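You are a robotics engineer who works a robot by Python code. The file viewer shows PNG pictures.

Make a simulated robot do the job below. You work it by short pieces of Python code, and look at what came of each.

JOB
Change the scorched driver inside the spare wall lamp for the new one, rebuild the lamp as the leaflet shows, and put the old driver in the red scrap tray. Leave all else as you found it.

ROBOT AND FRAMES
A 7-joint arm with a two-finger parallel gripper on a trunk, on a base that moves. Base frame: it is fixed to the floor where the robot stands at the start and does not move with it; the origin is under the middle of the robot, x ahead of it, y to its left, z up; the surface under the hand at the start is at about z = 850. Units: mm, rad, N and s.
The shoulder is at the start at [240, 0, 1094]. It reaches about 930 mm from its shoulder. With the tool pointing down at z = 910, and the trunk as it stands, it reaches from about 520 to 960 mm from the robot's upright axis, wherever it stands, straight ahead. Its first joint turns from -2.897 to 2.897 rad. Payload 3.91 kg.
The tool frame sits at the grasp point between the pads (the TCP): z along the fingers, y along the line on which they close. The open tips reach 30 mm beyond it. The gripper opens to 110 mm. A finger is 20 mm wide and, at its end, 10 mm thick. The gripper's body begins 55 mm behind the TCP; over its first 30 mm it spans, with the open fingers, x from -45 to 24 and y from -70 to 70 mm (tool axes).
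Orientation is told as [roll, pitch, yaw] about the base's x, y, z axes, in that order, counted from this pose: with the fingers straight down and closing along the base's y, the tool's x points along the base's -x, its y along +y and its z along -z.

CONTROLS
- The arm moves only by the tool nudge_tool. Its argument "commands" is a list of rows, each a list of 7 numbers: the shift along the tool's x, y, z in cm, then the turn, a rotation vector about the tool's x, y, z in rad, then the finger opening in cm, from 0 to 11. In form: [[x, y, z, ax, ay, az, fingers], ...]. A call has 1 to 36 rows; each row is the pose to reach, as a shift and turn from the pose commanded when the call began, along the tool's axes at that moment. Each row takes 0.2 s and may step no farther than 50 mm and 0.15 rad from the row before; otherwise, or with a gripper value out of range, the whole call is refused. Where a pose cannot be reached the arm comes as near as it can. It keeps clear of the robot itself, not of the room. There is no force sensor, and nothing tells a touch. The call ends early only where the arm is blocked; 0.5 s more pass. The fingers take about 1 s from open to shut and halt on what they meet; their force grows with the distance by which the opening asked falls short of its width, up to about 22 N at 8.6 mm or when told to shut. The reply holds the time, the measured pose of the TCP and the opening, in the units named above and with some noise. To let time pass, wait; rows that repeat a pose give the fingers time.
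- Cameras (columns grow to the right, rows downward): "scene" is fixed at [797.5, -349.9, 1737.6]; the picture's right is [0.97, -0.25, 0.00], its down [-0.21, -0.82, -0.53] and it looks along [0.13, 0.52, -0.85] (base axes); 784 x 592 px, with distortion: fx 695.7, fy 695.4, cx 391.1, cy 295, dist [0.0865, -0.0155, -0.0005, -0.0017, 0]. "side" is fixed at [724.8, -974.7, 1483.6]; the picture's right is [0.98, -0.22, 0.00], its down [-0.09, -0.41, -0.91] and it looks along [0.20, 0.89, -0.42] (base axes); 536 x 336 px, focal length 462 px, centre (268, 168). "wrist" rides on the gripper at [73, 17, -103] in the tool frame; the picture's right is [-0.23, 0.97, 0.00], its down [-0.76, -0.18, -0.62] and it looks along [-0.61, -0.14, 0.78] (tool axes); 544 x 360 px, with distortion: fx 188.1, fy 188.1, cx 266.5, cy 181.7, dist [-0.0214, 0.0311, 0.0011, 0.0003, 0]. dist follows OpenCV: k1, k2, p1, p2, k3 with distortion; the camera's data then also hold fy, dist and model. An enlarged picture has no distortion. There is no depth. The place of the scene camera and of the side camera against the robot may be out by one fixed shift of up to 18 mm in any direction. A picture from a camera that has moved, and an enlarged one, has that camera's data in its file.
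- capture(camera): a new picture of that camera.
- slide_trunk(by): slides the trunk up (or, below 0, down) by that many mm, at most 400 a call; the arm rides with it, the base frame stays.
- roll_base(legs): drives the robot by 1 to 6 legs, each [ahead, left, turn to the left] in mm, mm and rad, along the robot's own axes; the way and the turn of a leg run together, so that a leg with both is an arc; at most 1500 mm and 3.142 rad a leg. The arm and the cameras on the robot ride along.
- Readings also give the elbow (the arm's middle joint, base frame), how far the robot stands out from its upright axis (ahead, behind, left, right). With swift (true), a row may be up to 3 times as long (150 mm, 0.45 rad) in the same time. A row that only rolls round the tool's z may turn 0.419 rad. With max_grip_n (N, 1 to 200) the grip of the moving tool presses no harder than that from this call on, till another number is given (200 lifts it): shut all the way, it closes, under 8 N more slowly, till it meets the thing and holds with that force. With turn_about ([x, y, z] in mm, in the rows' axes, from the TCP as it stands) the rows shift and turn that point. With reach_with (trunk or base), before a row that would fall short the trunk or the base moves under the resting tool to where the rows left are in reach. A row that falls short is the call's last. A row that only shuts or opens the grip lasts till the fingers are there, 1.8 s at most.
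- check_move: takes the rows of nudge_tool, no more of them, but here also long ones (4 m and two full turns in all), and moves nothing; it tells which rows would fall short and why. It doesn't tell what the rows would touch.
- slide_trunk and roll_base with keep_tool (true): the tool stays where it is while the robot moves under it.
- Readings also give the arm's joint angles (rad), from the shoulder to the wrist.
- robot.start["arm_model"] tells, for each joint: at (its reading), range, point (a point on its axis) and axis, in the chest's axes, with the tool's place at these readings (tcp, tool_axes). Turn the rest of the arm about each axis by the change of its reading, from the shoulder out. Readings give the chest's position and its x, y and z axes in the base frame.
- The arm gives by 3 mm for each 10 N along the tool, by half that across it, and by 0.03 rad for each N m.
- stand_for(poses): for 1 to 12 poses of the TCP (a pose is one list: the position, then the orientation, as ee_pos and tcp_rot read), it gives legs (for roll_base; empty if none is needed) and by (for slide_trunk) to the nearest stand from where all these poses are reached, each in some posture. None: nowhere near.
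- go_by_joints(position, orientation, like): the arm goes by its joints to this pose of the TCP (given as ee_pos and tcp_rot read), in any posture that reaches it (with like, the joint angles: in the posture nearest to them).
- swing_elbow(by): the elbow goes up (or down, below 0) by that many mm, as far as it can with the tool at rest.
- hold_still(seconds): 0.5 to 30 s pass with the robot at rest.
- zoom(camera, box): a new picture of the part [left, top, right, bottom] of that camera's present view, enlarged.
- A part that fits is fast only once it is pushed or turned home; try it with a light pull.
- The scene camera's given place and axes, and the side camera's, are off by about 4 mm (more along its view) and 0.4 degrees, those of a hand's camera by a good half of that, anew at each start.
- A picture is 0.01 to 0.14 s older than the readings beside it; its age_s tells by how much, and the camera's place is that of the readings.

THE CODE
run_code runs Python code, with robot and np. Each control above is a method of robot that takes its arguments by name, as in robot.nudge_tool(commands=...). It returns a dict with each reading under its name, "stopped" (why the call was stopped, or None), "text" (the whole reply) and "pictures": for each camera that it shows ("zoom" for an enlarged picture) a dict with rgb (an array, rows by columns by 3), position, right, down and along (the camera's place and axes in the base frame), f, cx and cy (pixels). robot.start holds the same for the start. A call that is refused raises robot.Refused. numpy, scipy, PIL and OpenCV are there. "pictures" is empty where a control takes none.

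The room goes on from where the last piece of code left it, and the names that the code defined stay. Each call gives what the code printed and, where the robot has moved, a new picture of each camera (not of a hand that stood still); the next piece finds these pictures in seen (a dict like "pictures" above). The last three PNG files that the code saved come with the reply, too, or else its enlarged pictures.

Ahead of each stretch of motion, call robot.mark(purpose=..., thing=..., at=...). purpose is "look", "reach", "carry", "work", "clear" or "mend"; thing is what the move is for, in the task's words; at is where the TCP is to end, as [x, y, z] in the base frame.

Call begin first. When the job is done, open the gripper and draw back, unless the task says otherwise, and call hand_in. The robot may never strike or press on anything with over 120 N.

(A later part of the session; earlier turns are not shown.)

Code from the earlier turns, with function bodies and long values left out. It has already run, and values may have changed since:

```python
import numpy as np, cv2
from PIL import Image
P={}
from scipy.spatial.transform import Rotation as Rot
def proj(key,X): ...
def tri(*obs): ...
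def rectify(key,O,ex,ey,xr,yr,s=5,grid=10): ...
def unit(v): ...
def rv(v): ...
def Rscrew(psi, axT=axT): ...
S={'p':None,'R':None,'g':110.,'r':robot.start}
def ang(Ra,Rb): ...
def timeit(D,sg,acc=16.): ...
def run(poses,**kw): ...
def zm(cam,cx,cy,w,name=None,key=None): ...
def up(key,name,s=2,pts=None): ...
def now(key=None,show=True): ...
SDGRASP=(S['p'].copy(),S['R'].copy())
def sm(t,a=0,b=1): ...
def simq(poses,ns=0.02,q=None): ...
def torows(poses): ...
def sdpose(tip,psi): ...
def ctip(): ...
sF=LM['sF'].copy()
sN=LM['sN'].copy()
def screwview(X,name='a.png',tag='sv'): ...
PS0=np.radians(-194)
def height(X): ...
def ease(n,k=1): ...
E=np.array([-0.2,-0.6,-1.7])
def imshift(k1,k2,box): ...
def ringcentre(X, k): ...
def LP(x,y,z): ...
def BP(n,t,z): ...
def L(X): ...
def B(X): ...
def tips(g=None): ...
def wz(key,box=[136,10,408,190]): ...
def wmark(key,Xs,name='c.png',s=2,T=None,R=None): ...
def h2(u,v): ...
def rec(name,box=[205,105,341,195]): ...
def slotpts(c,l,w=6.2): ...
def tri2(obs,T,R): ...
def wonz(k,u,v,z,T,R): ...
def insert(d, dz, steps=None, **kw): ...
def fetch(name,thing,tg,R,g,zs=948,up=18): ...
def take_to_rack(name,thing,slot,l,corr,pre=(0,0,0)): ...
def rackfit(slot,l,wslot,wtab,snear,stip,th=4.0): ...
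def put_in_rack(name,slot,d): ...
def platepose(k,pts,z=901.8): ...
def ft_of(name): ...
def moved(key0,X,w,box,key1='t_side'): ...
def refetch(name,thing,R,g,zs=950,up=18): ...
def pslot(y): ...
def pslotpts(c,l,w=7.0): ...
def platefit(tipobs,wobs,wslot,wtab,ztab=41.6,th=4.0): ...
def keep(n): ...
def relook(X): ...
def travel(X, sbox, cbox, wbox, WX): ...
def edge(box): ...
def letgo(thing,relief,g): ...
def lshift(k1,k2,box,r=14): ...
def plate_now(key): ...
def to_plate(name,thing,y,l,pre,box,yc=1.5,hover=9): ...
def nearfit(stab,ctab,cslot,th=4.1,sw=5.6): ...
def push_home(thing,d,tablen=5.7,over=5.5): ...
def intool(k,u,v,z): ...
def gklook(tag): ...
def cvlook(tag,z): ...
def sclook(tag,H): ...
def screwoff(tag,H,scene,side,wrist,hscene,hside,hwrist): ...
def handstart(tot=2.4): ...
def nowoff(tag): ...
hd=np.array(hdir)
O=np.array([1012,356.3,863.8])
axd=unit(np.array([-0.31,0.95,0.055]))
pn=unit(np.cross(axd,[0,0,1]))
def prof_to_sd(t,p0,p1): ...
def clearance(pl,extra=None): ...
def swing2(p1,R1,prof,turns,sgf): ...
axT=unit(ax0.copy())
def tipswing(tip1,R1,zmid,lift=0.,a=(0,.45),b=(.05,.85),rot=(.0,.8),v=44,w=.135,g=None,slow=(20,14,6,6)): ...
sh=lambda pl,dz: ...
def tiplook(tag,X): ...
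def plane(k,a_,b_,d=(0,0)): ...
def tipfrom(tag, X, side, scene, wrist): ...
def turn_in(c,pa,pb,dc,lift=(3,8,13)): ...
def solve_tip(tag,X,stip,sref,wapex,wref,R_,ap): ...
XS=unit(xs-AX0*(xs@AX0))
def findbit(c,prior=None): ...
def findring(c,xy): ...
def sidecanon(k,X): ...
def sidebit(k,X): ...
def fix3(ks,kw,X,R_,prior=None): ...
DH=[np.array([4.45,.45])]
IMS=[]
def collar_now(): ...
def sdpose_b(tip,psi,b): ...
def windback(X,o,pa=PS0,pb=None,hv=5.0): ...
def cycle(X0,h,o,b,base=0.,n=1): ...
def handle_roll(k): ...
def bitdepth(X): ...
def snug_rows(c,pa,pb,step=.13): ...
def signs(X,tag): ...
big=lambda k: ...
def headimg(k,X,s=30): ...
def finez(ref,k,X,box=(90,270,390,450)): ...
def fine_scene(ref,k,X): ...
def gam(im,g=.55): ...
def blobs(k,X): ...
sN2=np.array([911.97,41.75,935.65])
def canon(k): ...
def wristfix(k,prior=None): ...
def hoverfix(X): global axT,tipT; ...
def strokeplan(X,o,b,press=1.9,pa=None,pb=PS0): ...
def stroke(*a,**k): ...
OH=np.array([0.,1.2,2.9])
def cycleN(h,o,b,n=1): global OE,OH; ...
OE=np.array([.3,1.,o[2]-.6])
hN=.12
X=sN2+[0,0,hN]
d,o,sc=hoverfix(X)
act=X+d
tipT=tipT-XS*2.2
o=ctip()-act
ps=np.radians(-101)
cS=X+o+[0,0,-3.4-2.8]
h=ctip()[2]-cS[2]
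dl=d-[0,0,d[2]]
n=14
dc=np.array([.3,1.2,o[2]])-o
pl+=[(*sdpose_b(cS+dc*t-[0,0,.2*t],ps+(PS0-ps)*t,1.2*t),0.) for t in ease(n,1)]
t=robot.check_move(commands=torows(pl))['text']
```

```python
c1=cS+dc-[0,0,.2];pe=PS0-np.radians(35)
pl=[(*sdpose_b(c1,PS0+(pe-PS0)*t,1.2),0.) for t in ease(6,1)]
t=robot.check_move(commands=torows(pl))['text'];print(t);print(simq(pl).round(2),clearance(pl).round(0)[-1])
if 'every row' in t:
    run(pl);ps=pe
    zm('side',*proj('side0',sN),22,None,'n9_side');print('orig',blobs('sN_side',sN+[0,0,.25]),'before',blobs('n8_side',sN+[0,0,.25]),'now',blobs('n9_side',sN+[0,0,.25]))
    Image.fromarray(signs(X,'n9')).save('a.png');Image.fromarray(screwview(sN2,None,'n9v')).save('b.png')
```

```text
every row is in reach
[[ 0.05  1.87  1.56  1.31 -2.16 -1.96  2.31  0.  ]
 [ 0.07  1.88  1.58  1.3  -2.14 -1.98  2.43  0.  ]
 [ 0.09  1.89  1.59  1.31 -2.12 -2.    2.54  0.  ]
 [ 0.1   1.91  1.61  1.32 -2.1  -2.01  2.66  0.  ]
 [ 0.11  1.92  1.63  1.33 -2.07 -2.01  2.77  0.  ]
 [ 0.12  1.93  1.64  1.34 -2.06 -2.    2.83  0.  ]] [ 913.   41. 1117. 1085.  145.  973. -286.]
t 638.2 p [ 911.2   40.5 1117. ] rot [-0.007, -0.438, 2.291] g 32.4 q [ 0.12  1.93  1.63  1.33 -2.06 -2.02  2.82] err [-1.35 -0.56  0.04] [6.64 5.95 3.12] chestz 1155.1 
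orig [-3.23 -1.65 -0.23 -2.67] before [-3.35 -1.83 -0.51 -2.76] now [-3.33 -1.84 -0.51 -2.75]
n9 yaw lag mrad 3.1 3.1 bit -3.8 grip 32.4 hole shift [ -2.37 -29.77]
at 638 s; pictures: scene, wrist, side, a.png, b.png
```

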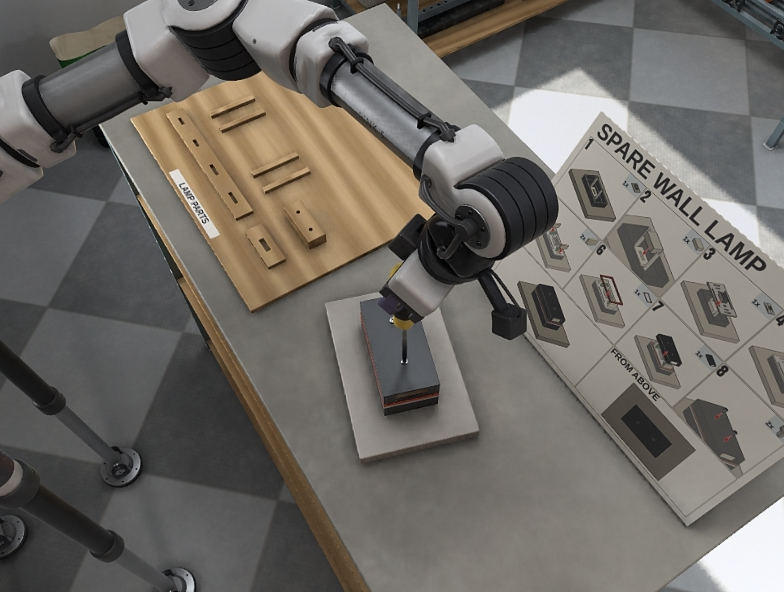

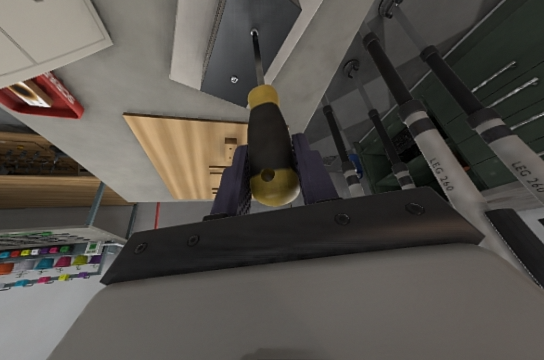

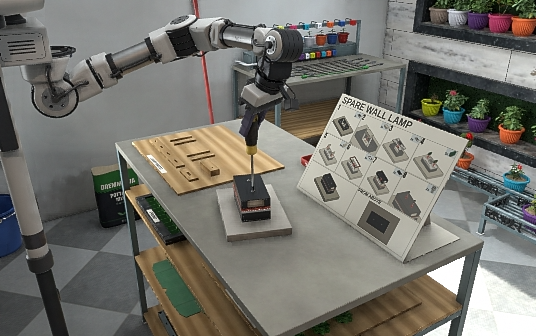

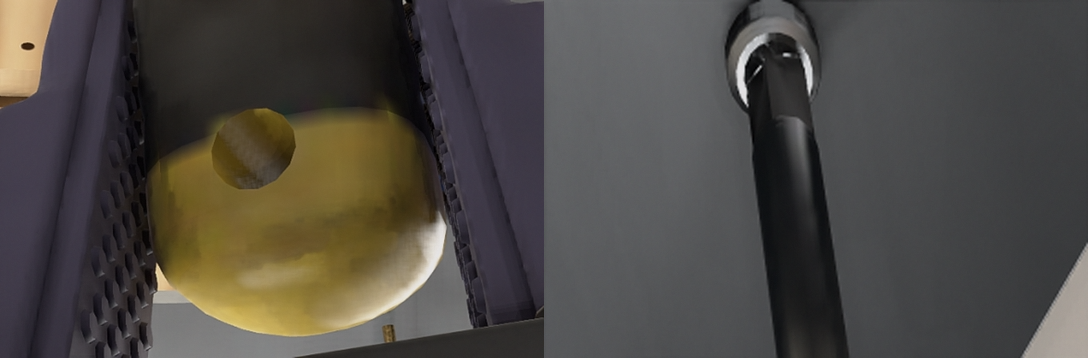

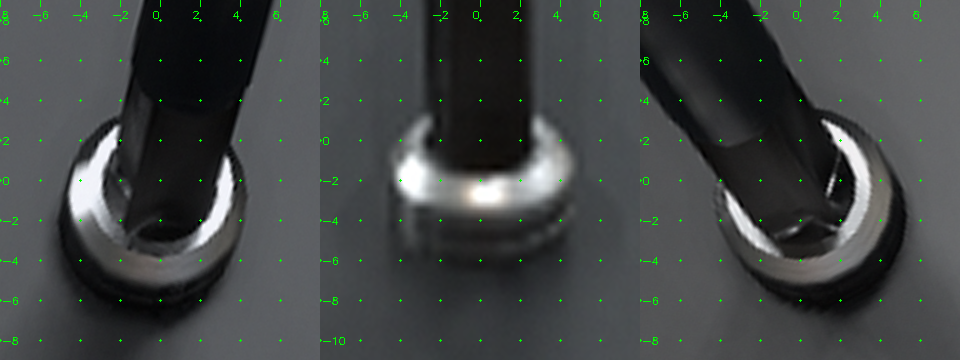

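```python
Image.fromarray(np.vstack([np.hstack([P['sd11_side']['rgb'],P['sd12_side']['rgb']]),np.hstack([P['w11a_wrist']['rgb'][:336,:536],P['wrist11']['rgb'][:336,:536]])])).save('a.png')
tipT=tipT+3.3*axT;print(tipT,axT)
def Rsd(psi,el):
    # shaft leans by el from the vertical, tip toward the tool's x side
    R=Rscrew(psi,axT);h=np.array([-np.cos(psi),-np.sin(psi),0]);return rv(unit(np.cross([0,0,-1.],h))*el)@R
psiE=np.arctan2(-hd[1],-hd[0]);elE=np.pi/2-np.arcsin(.055)
RE=Rsd(psiE,elE);print(np.degrees(psiE),RE@axT,np.degrees(np.arcsin(-RE[2,2])),np.degrees(ang(RE,SDGRASP[1])))
pE=O+[0.5,.8,1.7]-RE@tipT;print('TCP if it lay on the board',pE,'finger low corner',(pE+E+RE@[-9.6,0,29.7])[2])
def backplan(hover):
    p0,R0_=S['p'].copy(),S['R'].copy();t0=ctip();D=[];sg=[];p1=pE+[0,0,hover];ps0=ps
    for z in np.linspace(0,12,30): D.append((p0+[0,0,z],R0_));sg.append((7,.26,0.))
    pa=p0+[0,0,12];dR=Rot.from_matrix(Rsd(ps0,0).T@R0_).as_rotvec()
    for t in np.linspace(0,1,1500)[1:]:
        R=Rsd(ps0+(psiE-ps0)*sm(t,0.02,.86),elE*sm(t,.42,.97))@rv(dR*(1-sm(t,0,.2)))
        p=pa+(p1-pa)*sm(t,.06,.9);p[2]=pa[2]+22*sm(t,0,.2)+(p1[2]-pa[2]-22)*sm(t,.55,1)
        D.append((p,R));sg.append((44 if (t<.9 or p[2]>p1[2]+14) else 12,.25,0.))
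    return timeit(D,sg,acc=13.)
pl=backplan(24);q=simq(pl);cl=clearance(pl,[tipT,tipT-axT*50,tipT-axT*100])
print(len(pl));print(np.c_[q,[(p+R@tipT) for p,R,g in pl]].round(2));print(cl.round(0))
```

```text
[ 76.8    0.17 168.79] [0.42 0.01 0.91]
107.82850577153836 [ 0.31 -0.95 -0.05] 28.08068155586534 3.1043426289260245
TCP if it lay on the board [954.86 532.96 877.2 ] finger low corner 853.0453338533813
34
[[   0.12    1.95    1.65    1.33   -2.07   -2.01    2.84    0.57  913.07   42.03  936.6 ]
 [   0.12    1.97    1.66    1.32   -2.09   -2.01    2.86    0.39  913.07   42.03  943.56]
 [   0.13    1.99    1.67    1.3    -2.12   -2.01    2.83    0.08  912.85   42.24  948.54]
 [   0.12    2.      1.67    1.29   -2.16   -2.      2.76    0.    912.76   44.82  953.6 ]
 [   0.09    2.01    1.68    1.28   -2.21   -1.99    2.65    0.    912.92   51.37  958.83]
 [   0.05    2.02    1.68    1.28   -2.27   -1.97    2.51    0.    913.35   61.71  963.21]
 [  -0.02    2.03    1.67    1.3    -2.34   -1.92    2.34    0.    914.16   75.76  965.47]
 [  -0.11    2.04    1.66    1.34   -2.4    -1.84    2.14    0.    915.37   92.75  965.54]
 [  -0.21    2.04    1.65    1.4    -2.45   -1.76    1.95    0.    916.74  110.51  965.54]
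 [  -0.31    2.05    1.63    1.46   -2.48   -1.66    1.76    0.01  918.27  128.74  965.54]
 [  -0.42    2.06    1.61    1.53   -2.5    -1.56    1.57    0.01  919.94  147.38  965.54]
 [  -0.52    2.08    1.59    1.6    -2.51   -1.46    1.38    0.01  921.74  166.38  965.54]
 [  -0.62    2.1     1.57    1.67   -2.5    -1.35    1.18    0.01  923.68  185.71  965.54]
 [  -0.72    2.12    1.55    1.74   -2.48   -1.25    0.98    0.01  925.72  205.37  965.54]
 [  -0.8     2.14    1.53    1.8    -2.44   -1.15    0.77    0.02  927.85  225.37  965.54]
 [  -0.88    2.16    1.51    1.86   -2.37   -1.08    0.52    0.02  929.78  246.23  965.53]
 [  -0.93    2.16    1.48    1.9    -2.27   -1.06    0.24    0.14  929.72  269.29  965.55]
 [  -0.96    2.16    1.46    1.92   -2.16   -1.08   -0.04    0.09  926.39  292.86  965.72]
 [  -0.96    2.16    1.45    1.91   -2.07   -1.15   -0.3     0.03  919.59  314.76  966.3 ]
 [  -0.94    2.16    1.46    1.88   -2.03   -1.24   -0.53    0.02  910.11  332.93  967.57]
 [  -0.91    2.15    1.49    1.82   -2.02   -1.34   -0.73    0.01  899.59  345.82  969.84]
 [  -0.88    2.14    1.53    1.74   -2.04   -1.43   -0.9     0.01  890.29  352.67  970.77]
 [  -0.86    2.11    1.57    1.65   -2.08   -1.51   -1.05    0.01  884.67  353.73  969.36]
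 [  -0.84    2.07    1.61    1.56   -2.13   -1.56   -1.19    0.    885.03  350.22  966.12]
 [  -0.85    2.02    1.64    1.48   -2.19   -1.58   -1.33    0.    893.06  344.27  961.45]
 [  -0.87    1.95    1.66    1.41   -2.25   -1.58   -1.45    0.    909.53  338.61  955.67]
 [  -0.91    1.87    1.67    1.37   -2.31   -1.53   -1.56    0.    933.97  336.17  948.87]
 [  -0.97    1.77    1.68    1.34   -2.37   -1.46   -1.63    0.    963.63  339.35  940.99]
 [  -1.02    1.67    1.68    1.31   -2.41   -1.39   -1.66    0.    990.14  347.19  932.6 ]
 [  -1.06    1.55    1.67    1.27   -2.44   -1.35   -1.63    0.   1007.64  355.46  923.23]
 [  -1.05    1.44    1.66    1.18   -2.48   -1.38   -1.54    0.   1011.78  358.54  912.7 ]
 [  -1.04    1.37    1.65    1.12   -2.49   -1.4    -1.49    0.   1012.36  357.52  903.01]
 [  -1.03    1.34    1.64    1.09   -2.49   -1.42   -1.46    0.   1012.49  357.13  895.43]
 [  -1.03    1.33    1.64    1.08   -2.48   -1.42   -1.46    0.   1012.5   357.1   889.5 ]]
[[ 913.   41. 1122.  937.   -3.  973. -286.]
 [ 913.   41. 1129.  944.    4.  973. -286.]
 [ 913.   41. 1134.  949.    9.  974. -282.]
 [ 913.   43. 1139.  954.   14.  978. -272.]
 [ 913.   50. 1144.  959.   19.  983. -253.]
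 [ 914.   60. 1149.  963.   23. 1004. -327.]
 [ 915.   74. 1151.  965.   25. 1028. -287.]
 [ 917.   92. 1151.  966.   26. 1048. -235.]
 [ 918.  110. 1151.  966.   26. 1059. -181.]
 [ 920.  129. 1151.  966.   26. 1072. -175.]
 [ 922.  148. 1151.  966.   26. 1076. -119.]
 [ 923.  167. 1151.  966.  179. 1072.  -64.]
 [ 925.  187. 1151.  966.  188. 1059.  -12.]
 [ 927.  207. 1151.  966.  999. 1038.  -52.]
 [ 929.  227. 1151.  966.  999. 1033.  -12.]
 [ 930.  247. 1151.  966.  999. 1035.  -65.]
 [ 932.  268. 1151.  966.  999. 1043.  -28.]
 [ 934.  289. 1151.  966.  999. 1048.    7.]
 [ 936.  310. 1151.  966.  999. 1051.   40.]
 [ 937.  330. 1151.  968.  999. 1051.   72.]
 [ 939.  351. 1151.  970.  999. 1055.   48.]
 [ 941.  372. 1148.  971.  999. 1068.   40.]
 [ 943.  393. 1141.  969.  999. 1087.   75.]
 [ 945.  413. 1130.  966.  999. 1106.   57.]
 [ 946.  434. 1115.  961.  999. 1130.  103.]
 [ 948.  455. 1095.  956.  999. 1147.  153.]
 [ 950.  475. 1071.  949.  999. 1154.  205.]
 [ 952.  495. 1041.  941.  999. 1154.  254.]
 [ 953.  512. 1008.  933.  999. 1148.  293.]
 [ 954.  525.  975.  923.  999. 1144.  318.]
 [ 955.  532.  943.  913.  999. 1146.  330.]
 [ 955.  533.  920.  897.  999. 1146.  333.]
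 [ 955.  533.  908.  885.  999. 1146.  333.]
 [ 955.  533.  901.  878.  999. 1146.  333.]]
at 638 s; pictures: a.png
```

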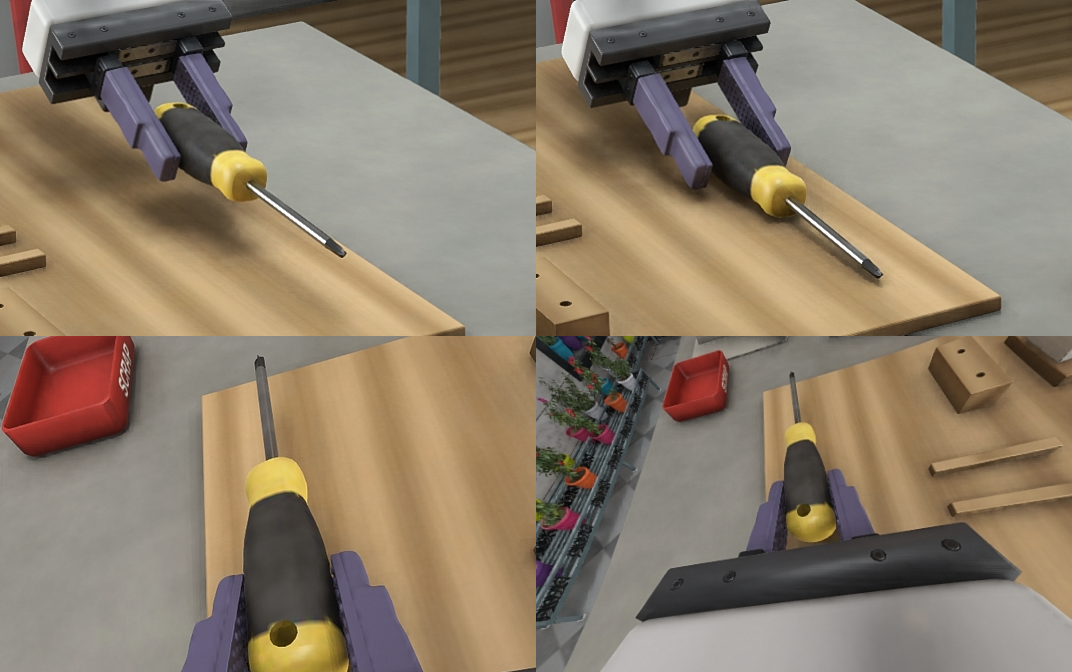

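```python
def backplan(hover):
    p0,R0_=S['p'].copy(),S['R'].copy();D=[];sg=[];p1=pE+[0,0,hover];ps0=ps
    for z in np.linspace(0,12,30): D.append((p0+[0,0,z],R0_));sg.append((7,.26,0.))
    pa=p0+[0,0,12];dR=Rot.from_matrix(Rsd(ps0,0).T@R0_).as_rotvec()
    for t in np.linspace(0,1,1500)[1:]:
        R=Rsd(ps0+(psiE-ps0)*sm(t,0.02,.86),elE*sm(t,.42,.97))@rv(dR*(1-sm(t,0,.2)))
        p=pa+(p1-pa)*sm(t,.06,.9);p[2]=pa[2]+13*sm(t,0,.2)-25*sm(t,.3,.6)+(p1[2]-pa[2]+12)*sm(t,.55,1)
        D.append((p,R));sg.append((44 if (t<.9 or p[2]>p1[2]+20) else 10,.25,0.))
    return timeit(D,sg,acc=13.)
pl=backplan(15);cl=clearance(pl,[tipT,tipT-axT*50,tipT-axT*100]);print(len(pl),cl[:,3].round(0),cl[:,4].round(0));print(simq(pl)[:,[1,5,7]].max(0))
t=robot.check_move(commands=torows(pl))['text'];print(t);assert 'every row' in t and len(pl)<=36
robot.mark(purpose='carry',thing='screwdriver back to its place on the board',at=(pE+[0,0,7]).tolist())
run(pl,swift=True);now('wrist19')
zm('scene',375,150,150,'a.png','sd14_scene');zm('side',245,148,70,None,'sd14_side');up('sd14_side','b.png',2,tips())
Image.fromarray(np.vstack([screwview(sF,None,'ft')[:,:640],screwview(sN2,None,'nt')[:,:640]])).save('c.png')
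print(blobs('ft_side',sF),blobs('nt_side',sN+[0,0,.25]))
```

```text
35 [937. 943. 946. 949. 953. 955. 956. 957. 957. 957. 956. 956. 954. 952. 949. 946. 943. 941. 938. 937. 937. 938. 937. 935. 932. 928. 924. 919. 914. 909. 902. 895. 885.
 875. 869.] [ -3.   3.   6.   9.  13.  15.  16.  17.  17.  17.  16. 169. 176. 999. 999. 999. 999. 999. 999. 999. 999. 999. 999. 999. 999. 999. 999. 999. 999. 999. 999. 999. 999.
 999. 999.]
[ 2.16 -1.    0.56]
every row is in reach
t 645.6 p [952.9 531.6 890.3] rot [0.005, 1.077, 1.894] g 32.4 q [-1.03  1.24  1.52  1.08 -2.34 -1.46 -1.5 ] err [-1.96 -1.36 -1.9 ] [2.21 5.1  1.25] chestz 1153.6 
now [953.88 532.84 890.48] err [-0.98 -0.12 -1.72] [ 2.62  5.62 -0.01]
[-3.67 -1.93 -0.06 -2.7 ] [-3.33 -1.69 -0.51 -2.71]
at 646 s; pictures: scene, wrist, side, a.png, b.png, c.png
```

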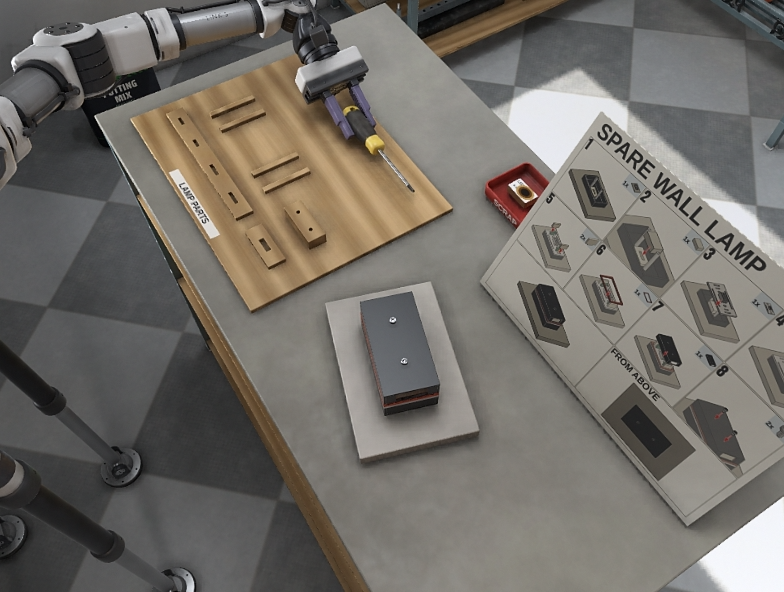

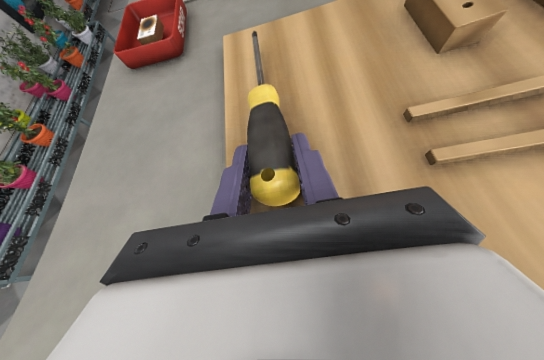

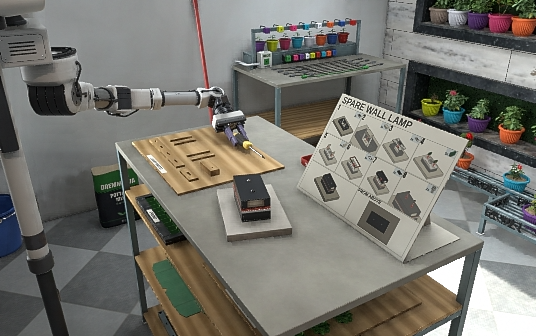

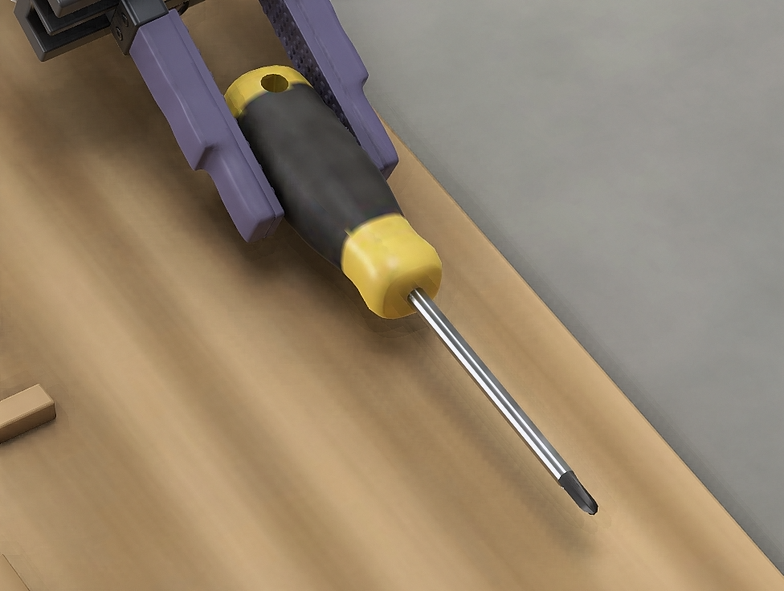

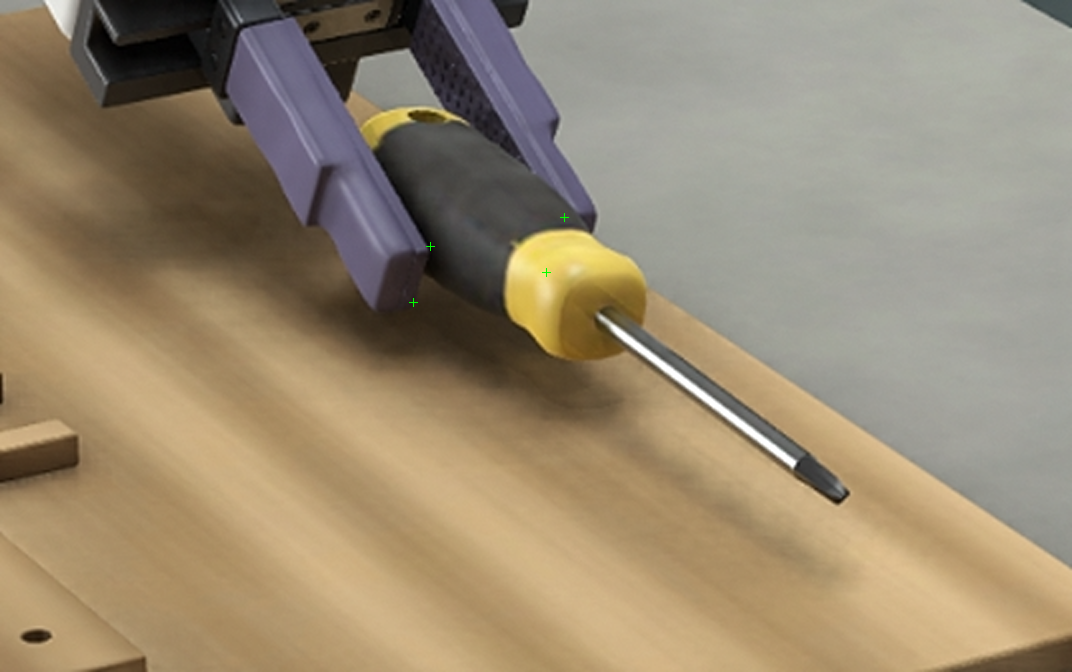

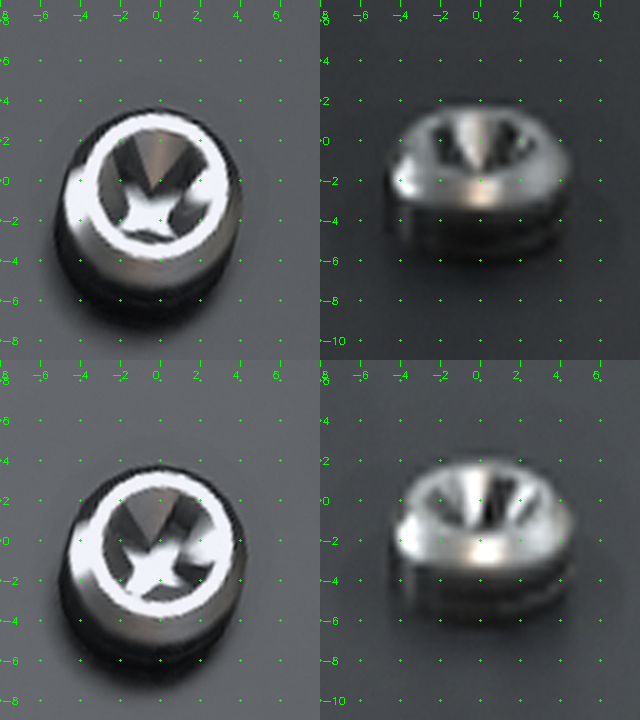

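```python
for nm,a_,b_ in [('tip',(594,513),(843,498)),('collar',(415,294),(602,316)),('hole',(275,83),(427,115))]:
    x,e=tri(('sd14_scene',*a_),('sd14_side',*h2(*b_)));v=x-O;print(nm,x,e,'s %.1f side %.1f above lying axis %.1f'%(v@axd,v@pn,v@np.cross(pn,axd)))
g=S['r']['grip_width'];x,e=tri(('sd14_scene',274,236),('sd14_side',*h2(408,306)));print('finger low corner',x,e,[t_.round(1) for t_ in tips()])
print('hole when lying',tri(('sd13_scene',258,88),('sd12_side',182,118)))
```

```text
tip [1012.34  356.98  877.09] [0.05, 0.05] s 1.3 side 0.5 above lying axis 13.2
collar [979.42 453.68 882.6 ] [0.31, 0.31] s 103.6 side -0.8 above lying axis 13.1
hole [954.12 537.63 901.04] [0.17, 0.17] s 192.1 side 1.2 above lying axis 26.7
finger low corner [943.9  503.44 868.24] [0.51, 0.51] [array([977.8, 517.3, 868. ]), array([945.1, 506.5, 867.9]), array([980.6, 508.6, 884.9]), array([947.9, 497.8, 884.8])]
hole when lying (array([954.38, 534.29, 890.51]), [1.35, 1.35])
at 646 s; pictures: none, as the robot has not moved
```

```python
p0=S['p'].copy()
run([(p0-[0,0,z],S['R'],0.) for z in(2.5,5.5,7.8,8.9)])
robot.mark(purpose='clear',thing='screwdriver',at=(S['p']+[0,0,110]-hd*20).tolist())
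run([(S['p'],S['R'],0.),(S['p'],S['R'],0.)],max_grip_n=1)
zm('scene',375,150,150,'a.png','sd15_scene');zm('side',245,148,70,None,'sd15_side');up('sd15_side','b.png',2,tips()+[O,O+axd*103.6]);now()
```

```text
t 646.6 p [952.9 531.7 883.4] rot [0.007, 1.078, 1.893] g 32.4 q [-1.02  1.23  1.52  1.06 -2.33 -1.47 -1.49] err [-1.96 -1.26  0.1 ] [ 0.96  5.68 -1.51] chestz 1153.6 
t 647.4 p [952.9 531.8 882.9] rot [-0.009, 1.08, 1.879] g 33.1 q [-1.03  1.23  1.52  1.07 -2.33 -1.46 -1.49] err [-1.96 -1.16 -0.4 ] [ 1.41 -2.12 -1.4 ] chestz 1153.6 
now [953.5  531.89 883.51] err [-1.36 -1.08  0.22] [ 1.45 -2.93 -0.78]
at 647 s; pictures: scene, wrist, side, a.png, b.png
```

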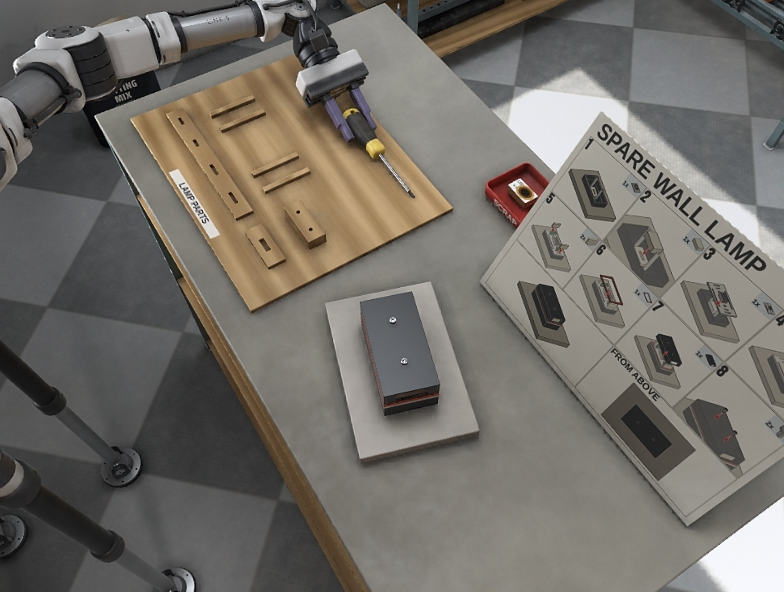

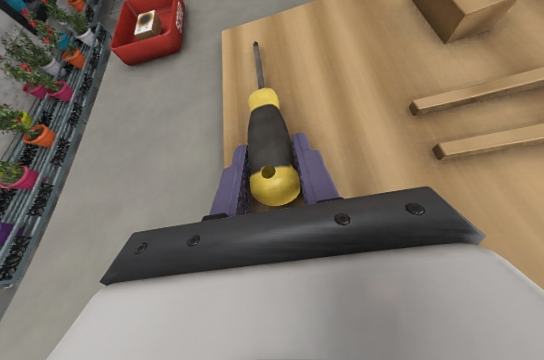

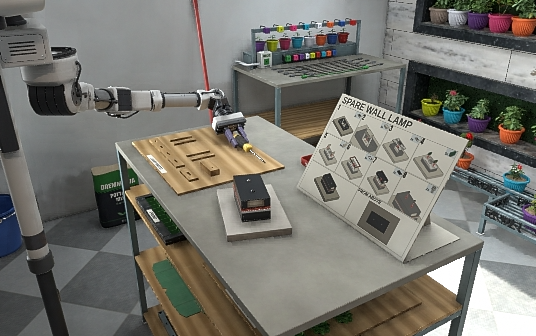

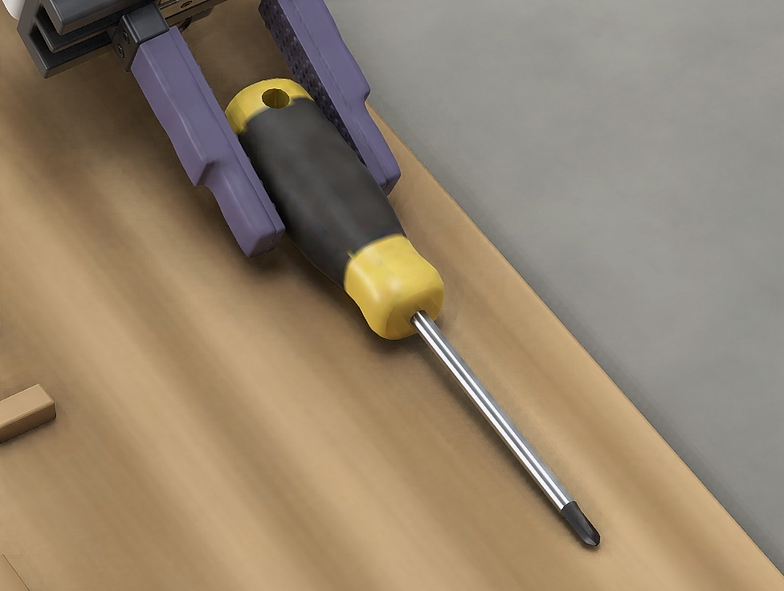

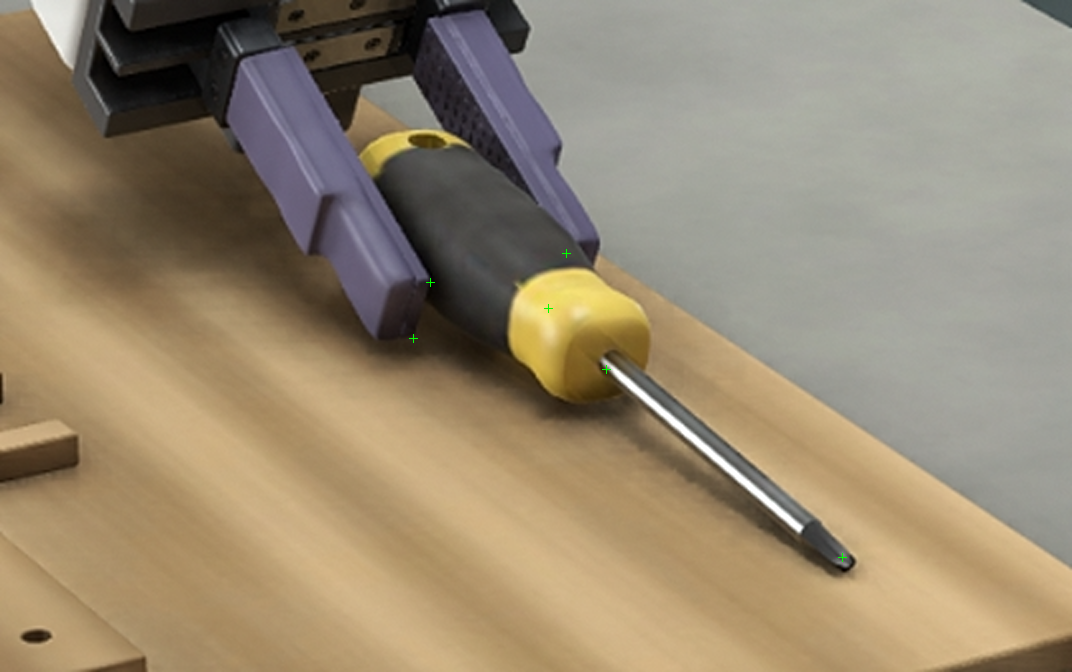

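```python
p0=S['p'].copy();R_=S['R'].copy()
pl=[(p0,R_,38.),(p0,R_,38.),(p0+[0,0,2],R_,48.),(p0+[0,0,10]-hd*1,R_,56.),(p0+[0,0,26]-hd*4,R_,64.),(p0+[0,0,50]-hd*10,R_,72.),(p0+[0,0,78]-hd*18,R_,80.),(p0+[0,0,104]-hd*26,R_,80.),(p0+[0,0,122]-hd*31,R_,80.),(p0+[0,0,130]-hd*33,R_,80.)]
run(pl,max_grip_n=200)
zm('scene',375,150,150,None,'sd16_scene')
Image.fromarray(np.vstack([rectify(k,O,axd,-pn,(-15,225),(-28,28),s=4.5,grid=10) for k in ('sd_scene','sd16_scene')])).save('a.png')
pl_=P['lamp_side'];zm('side',*proj('side0',LP(0,0,905)),90,None,'fin_side');up('fin_side','b.png',2)
zm('scene',470,280,260,'c.png','fin_scene')
```

```text
t 650.5 p [ 944.8  561.9 1013.3] rot [-0.009, 1.08, 1.882] g 79.6 q [-1.06  1.4   1.42  1.11 -2.42 -1.57 -1.63] err [ 0.04 -2.48  0.  ] [ 1.41 -2.12  1.6 ] chestz 1155.9
at 650 s; pictures: scene, wrist, side, a.png, b.png, c.png
```

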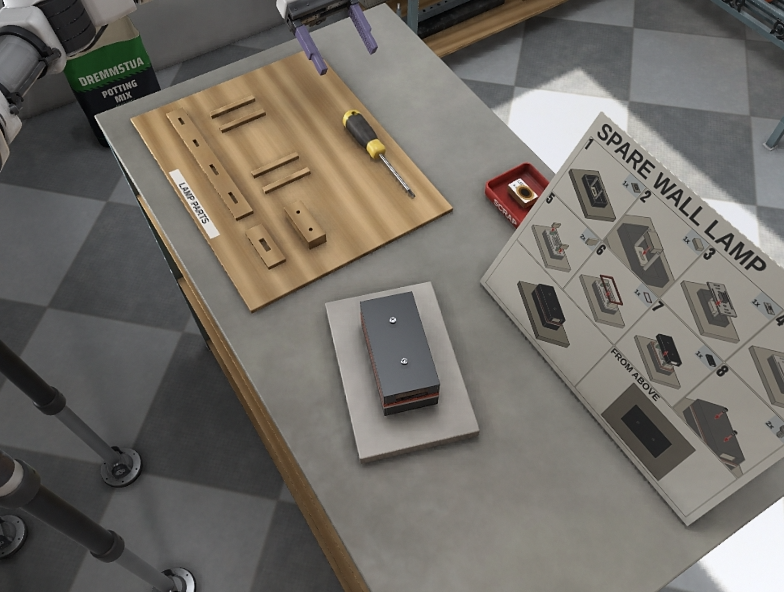

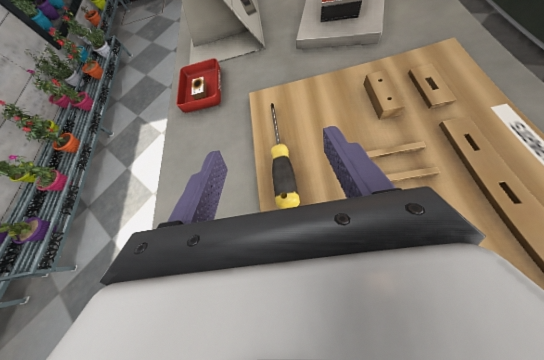

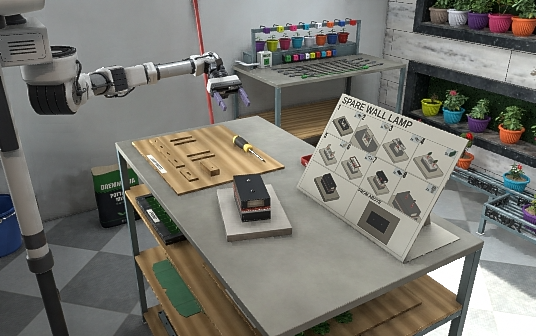

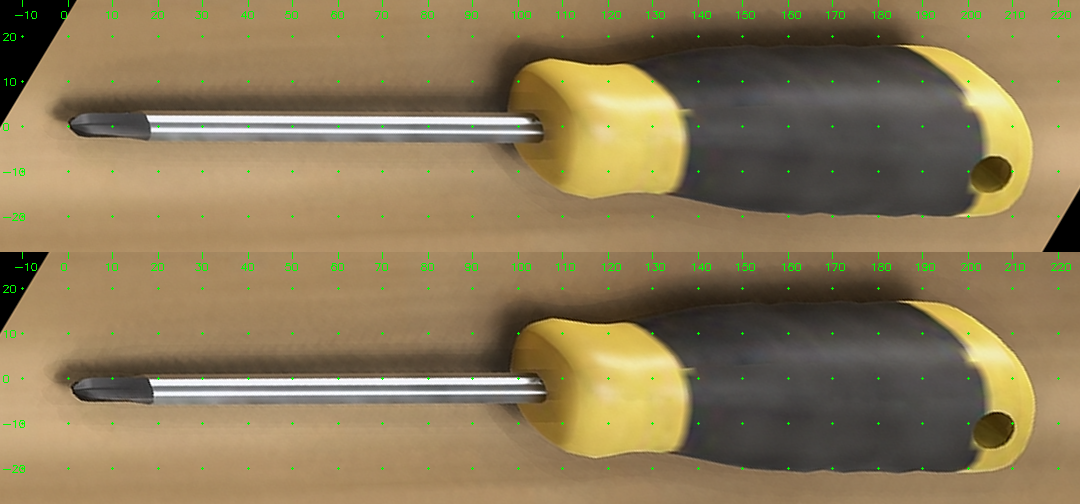

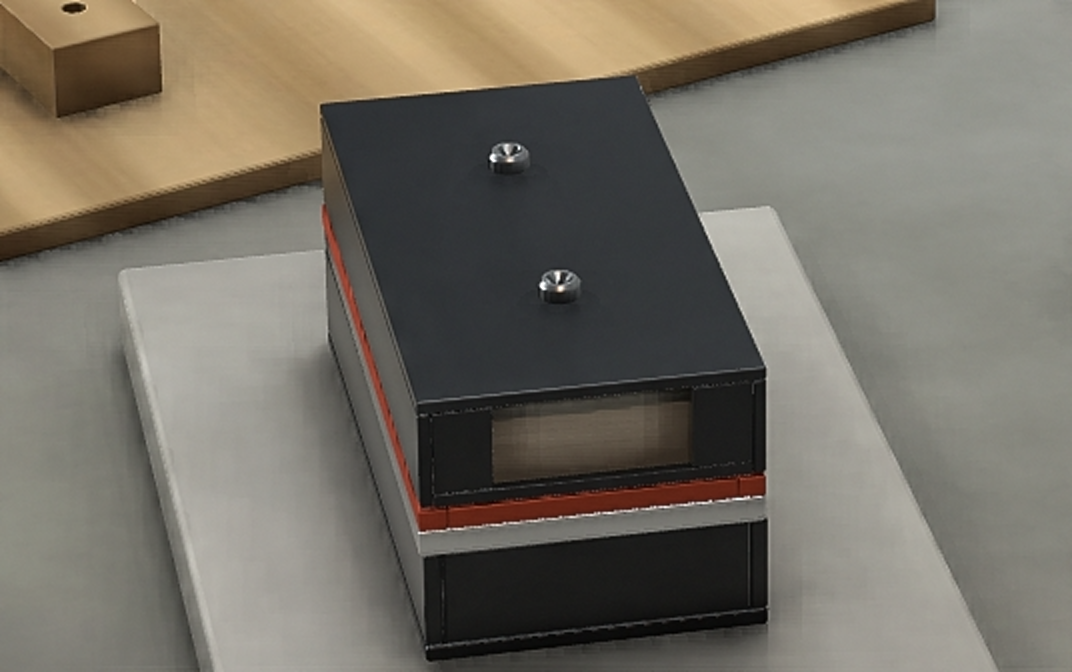

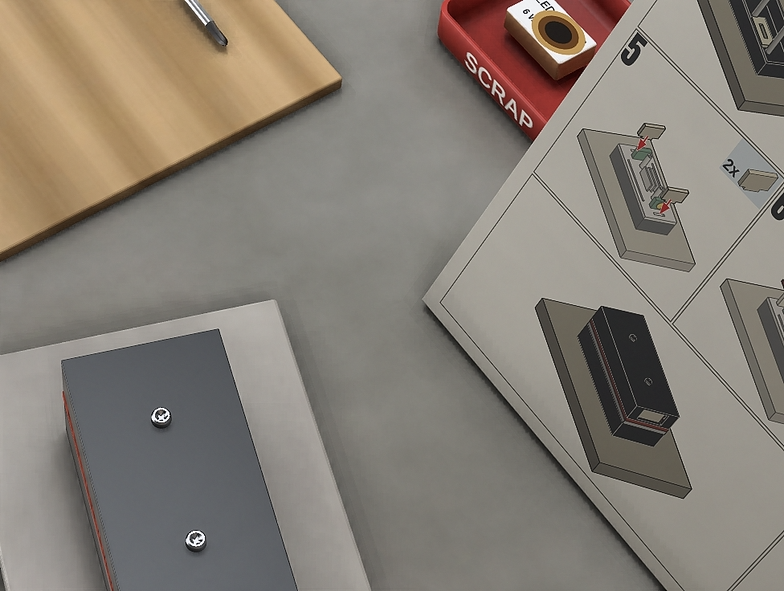

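```python
s0=robot.start['pictures'];cur={c:robot.capture(camera=c)['pictures'][c]['rgb'] for c in('scene','side')}
Image.fromarray(np.hstack([s0['scene']['rgb'],cur['scene']])).save('a.png')
Image.fromarray(np.hstack([s0['side']['rgb'],cur['side']])).save('b.png')
zm('side',385,178,190,None,'leaf_side');up('leaf_side','c.png',2)
```

```text
at 650 s; pictures: a.png, b.png, c.png
```

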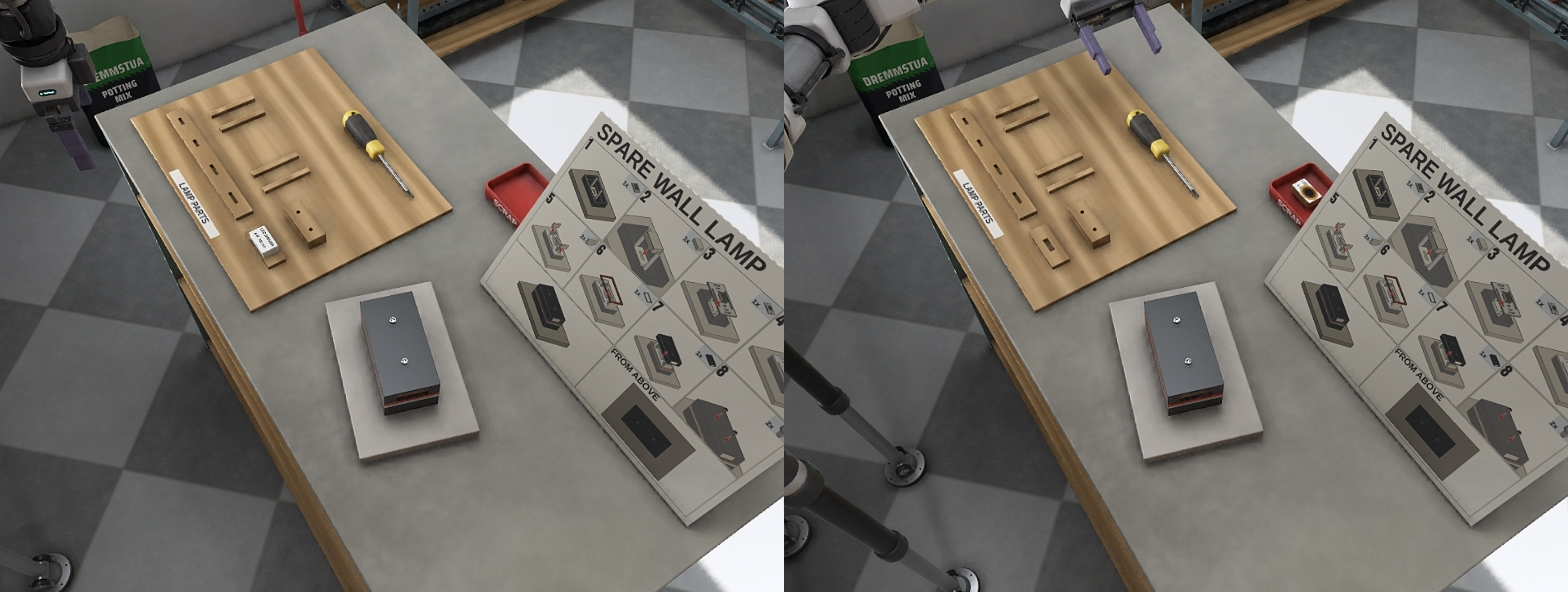

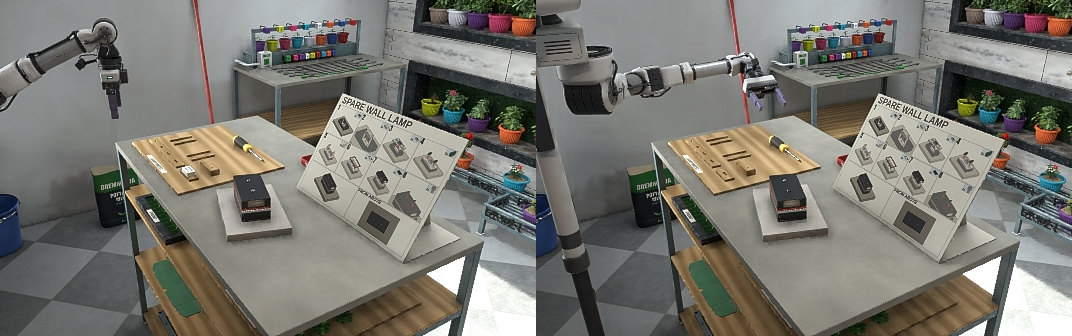

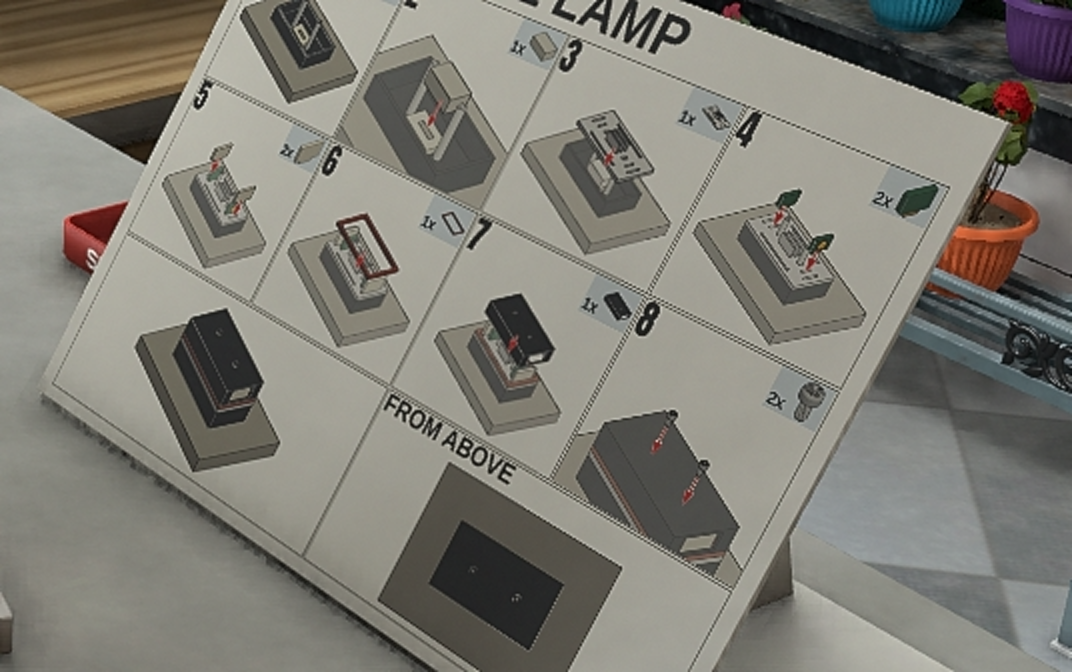

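Request:
hand_in()

```text
Handed in.
```

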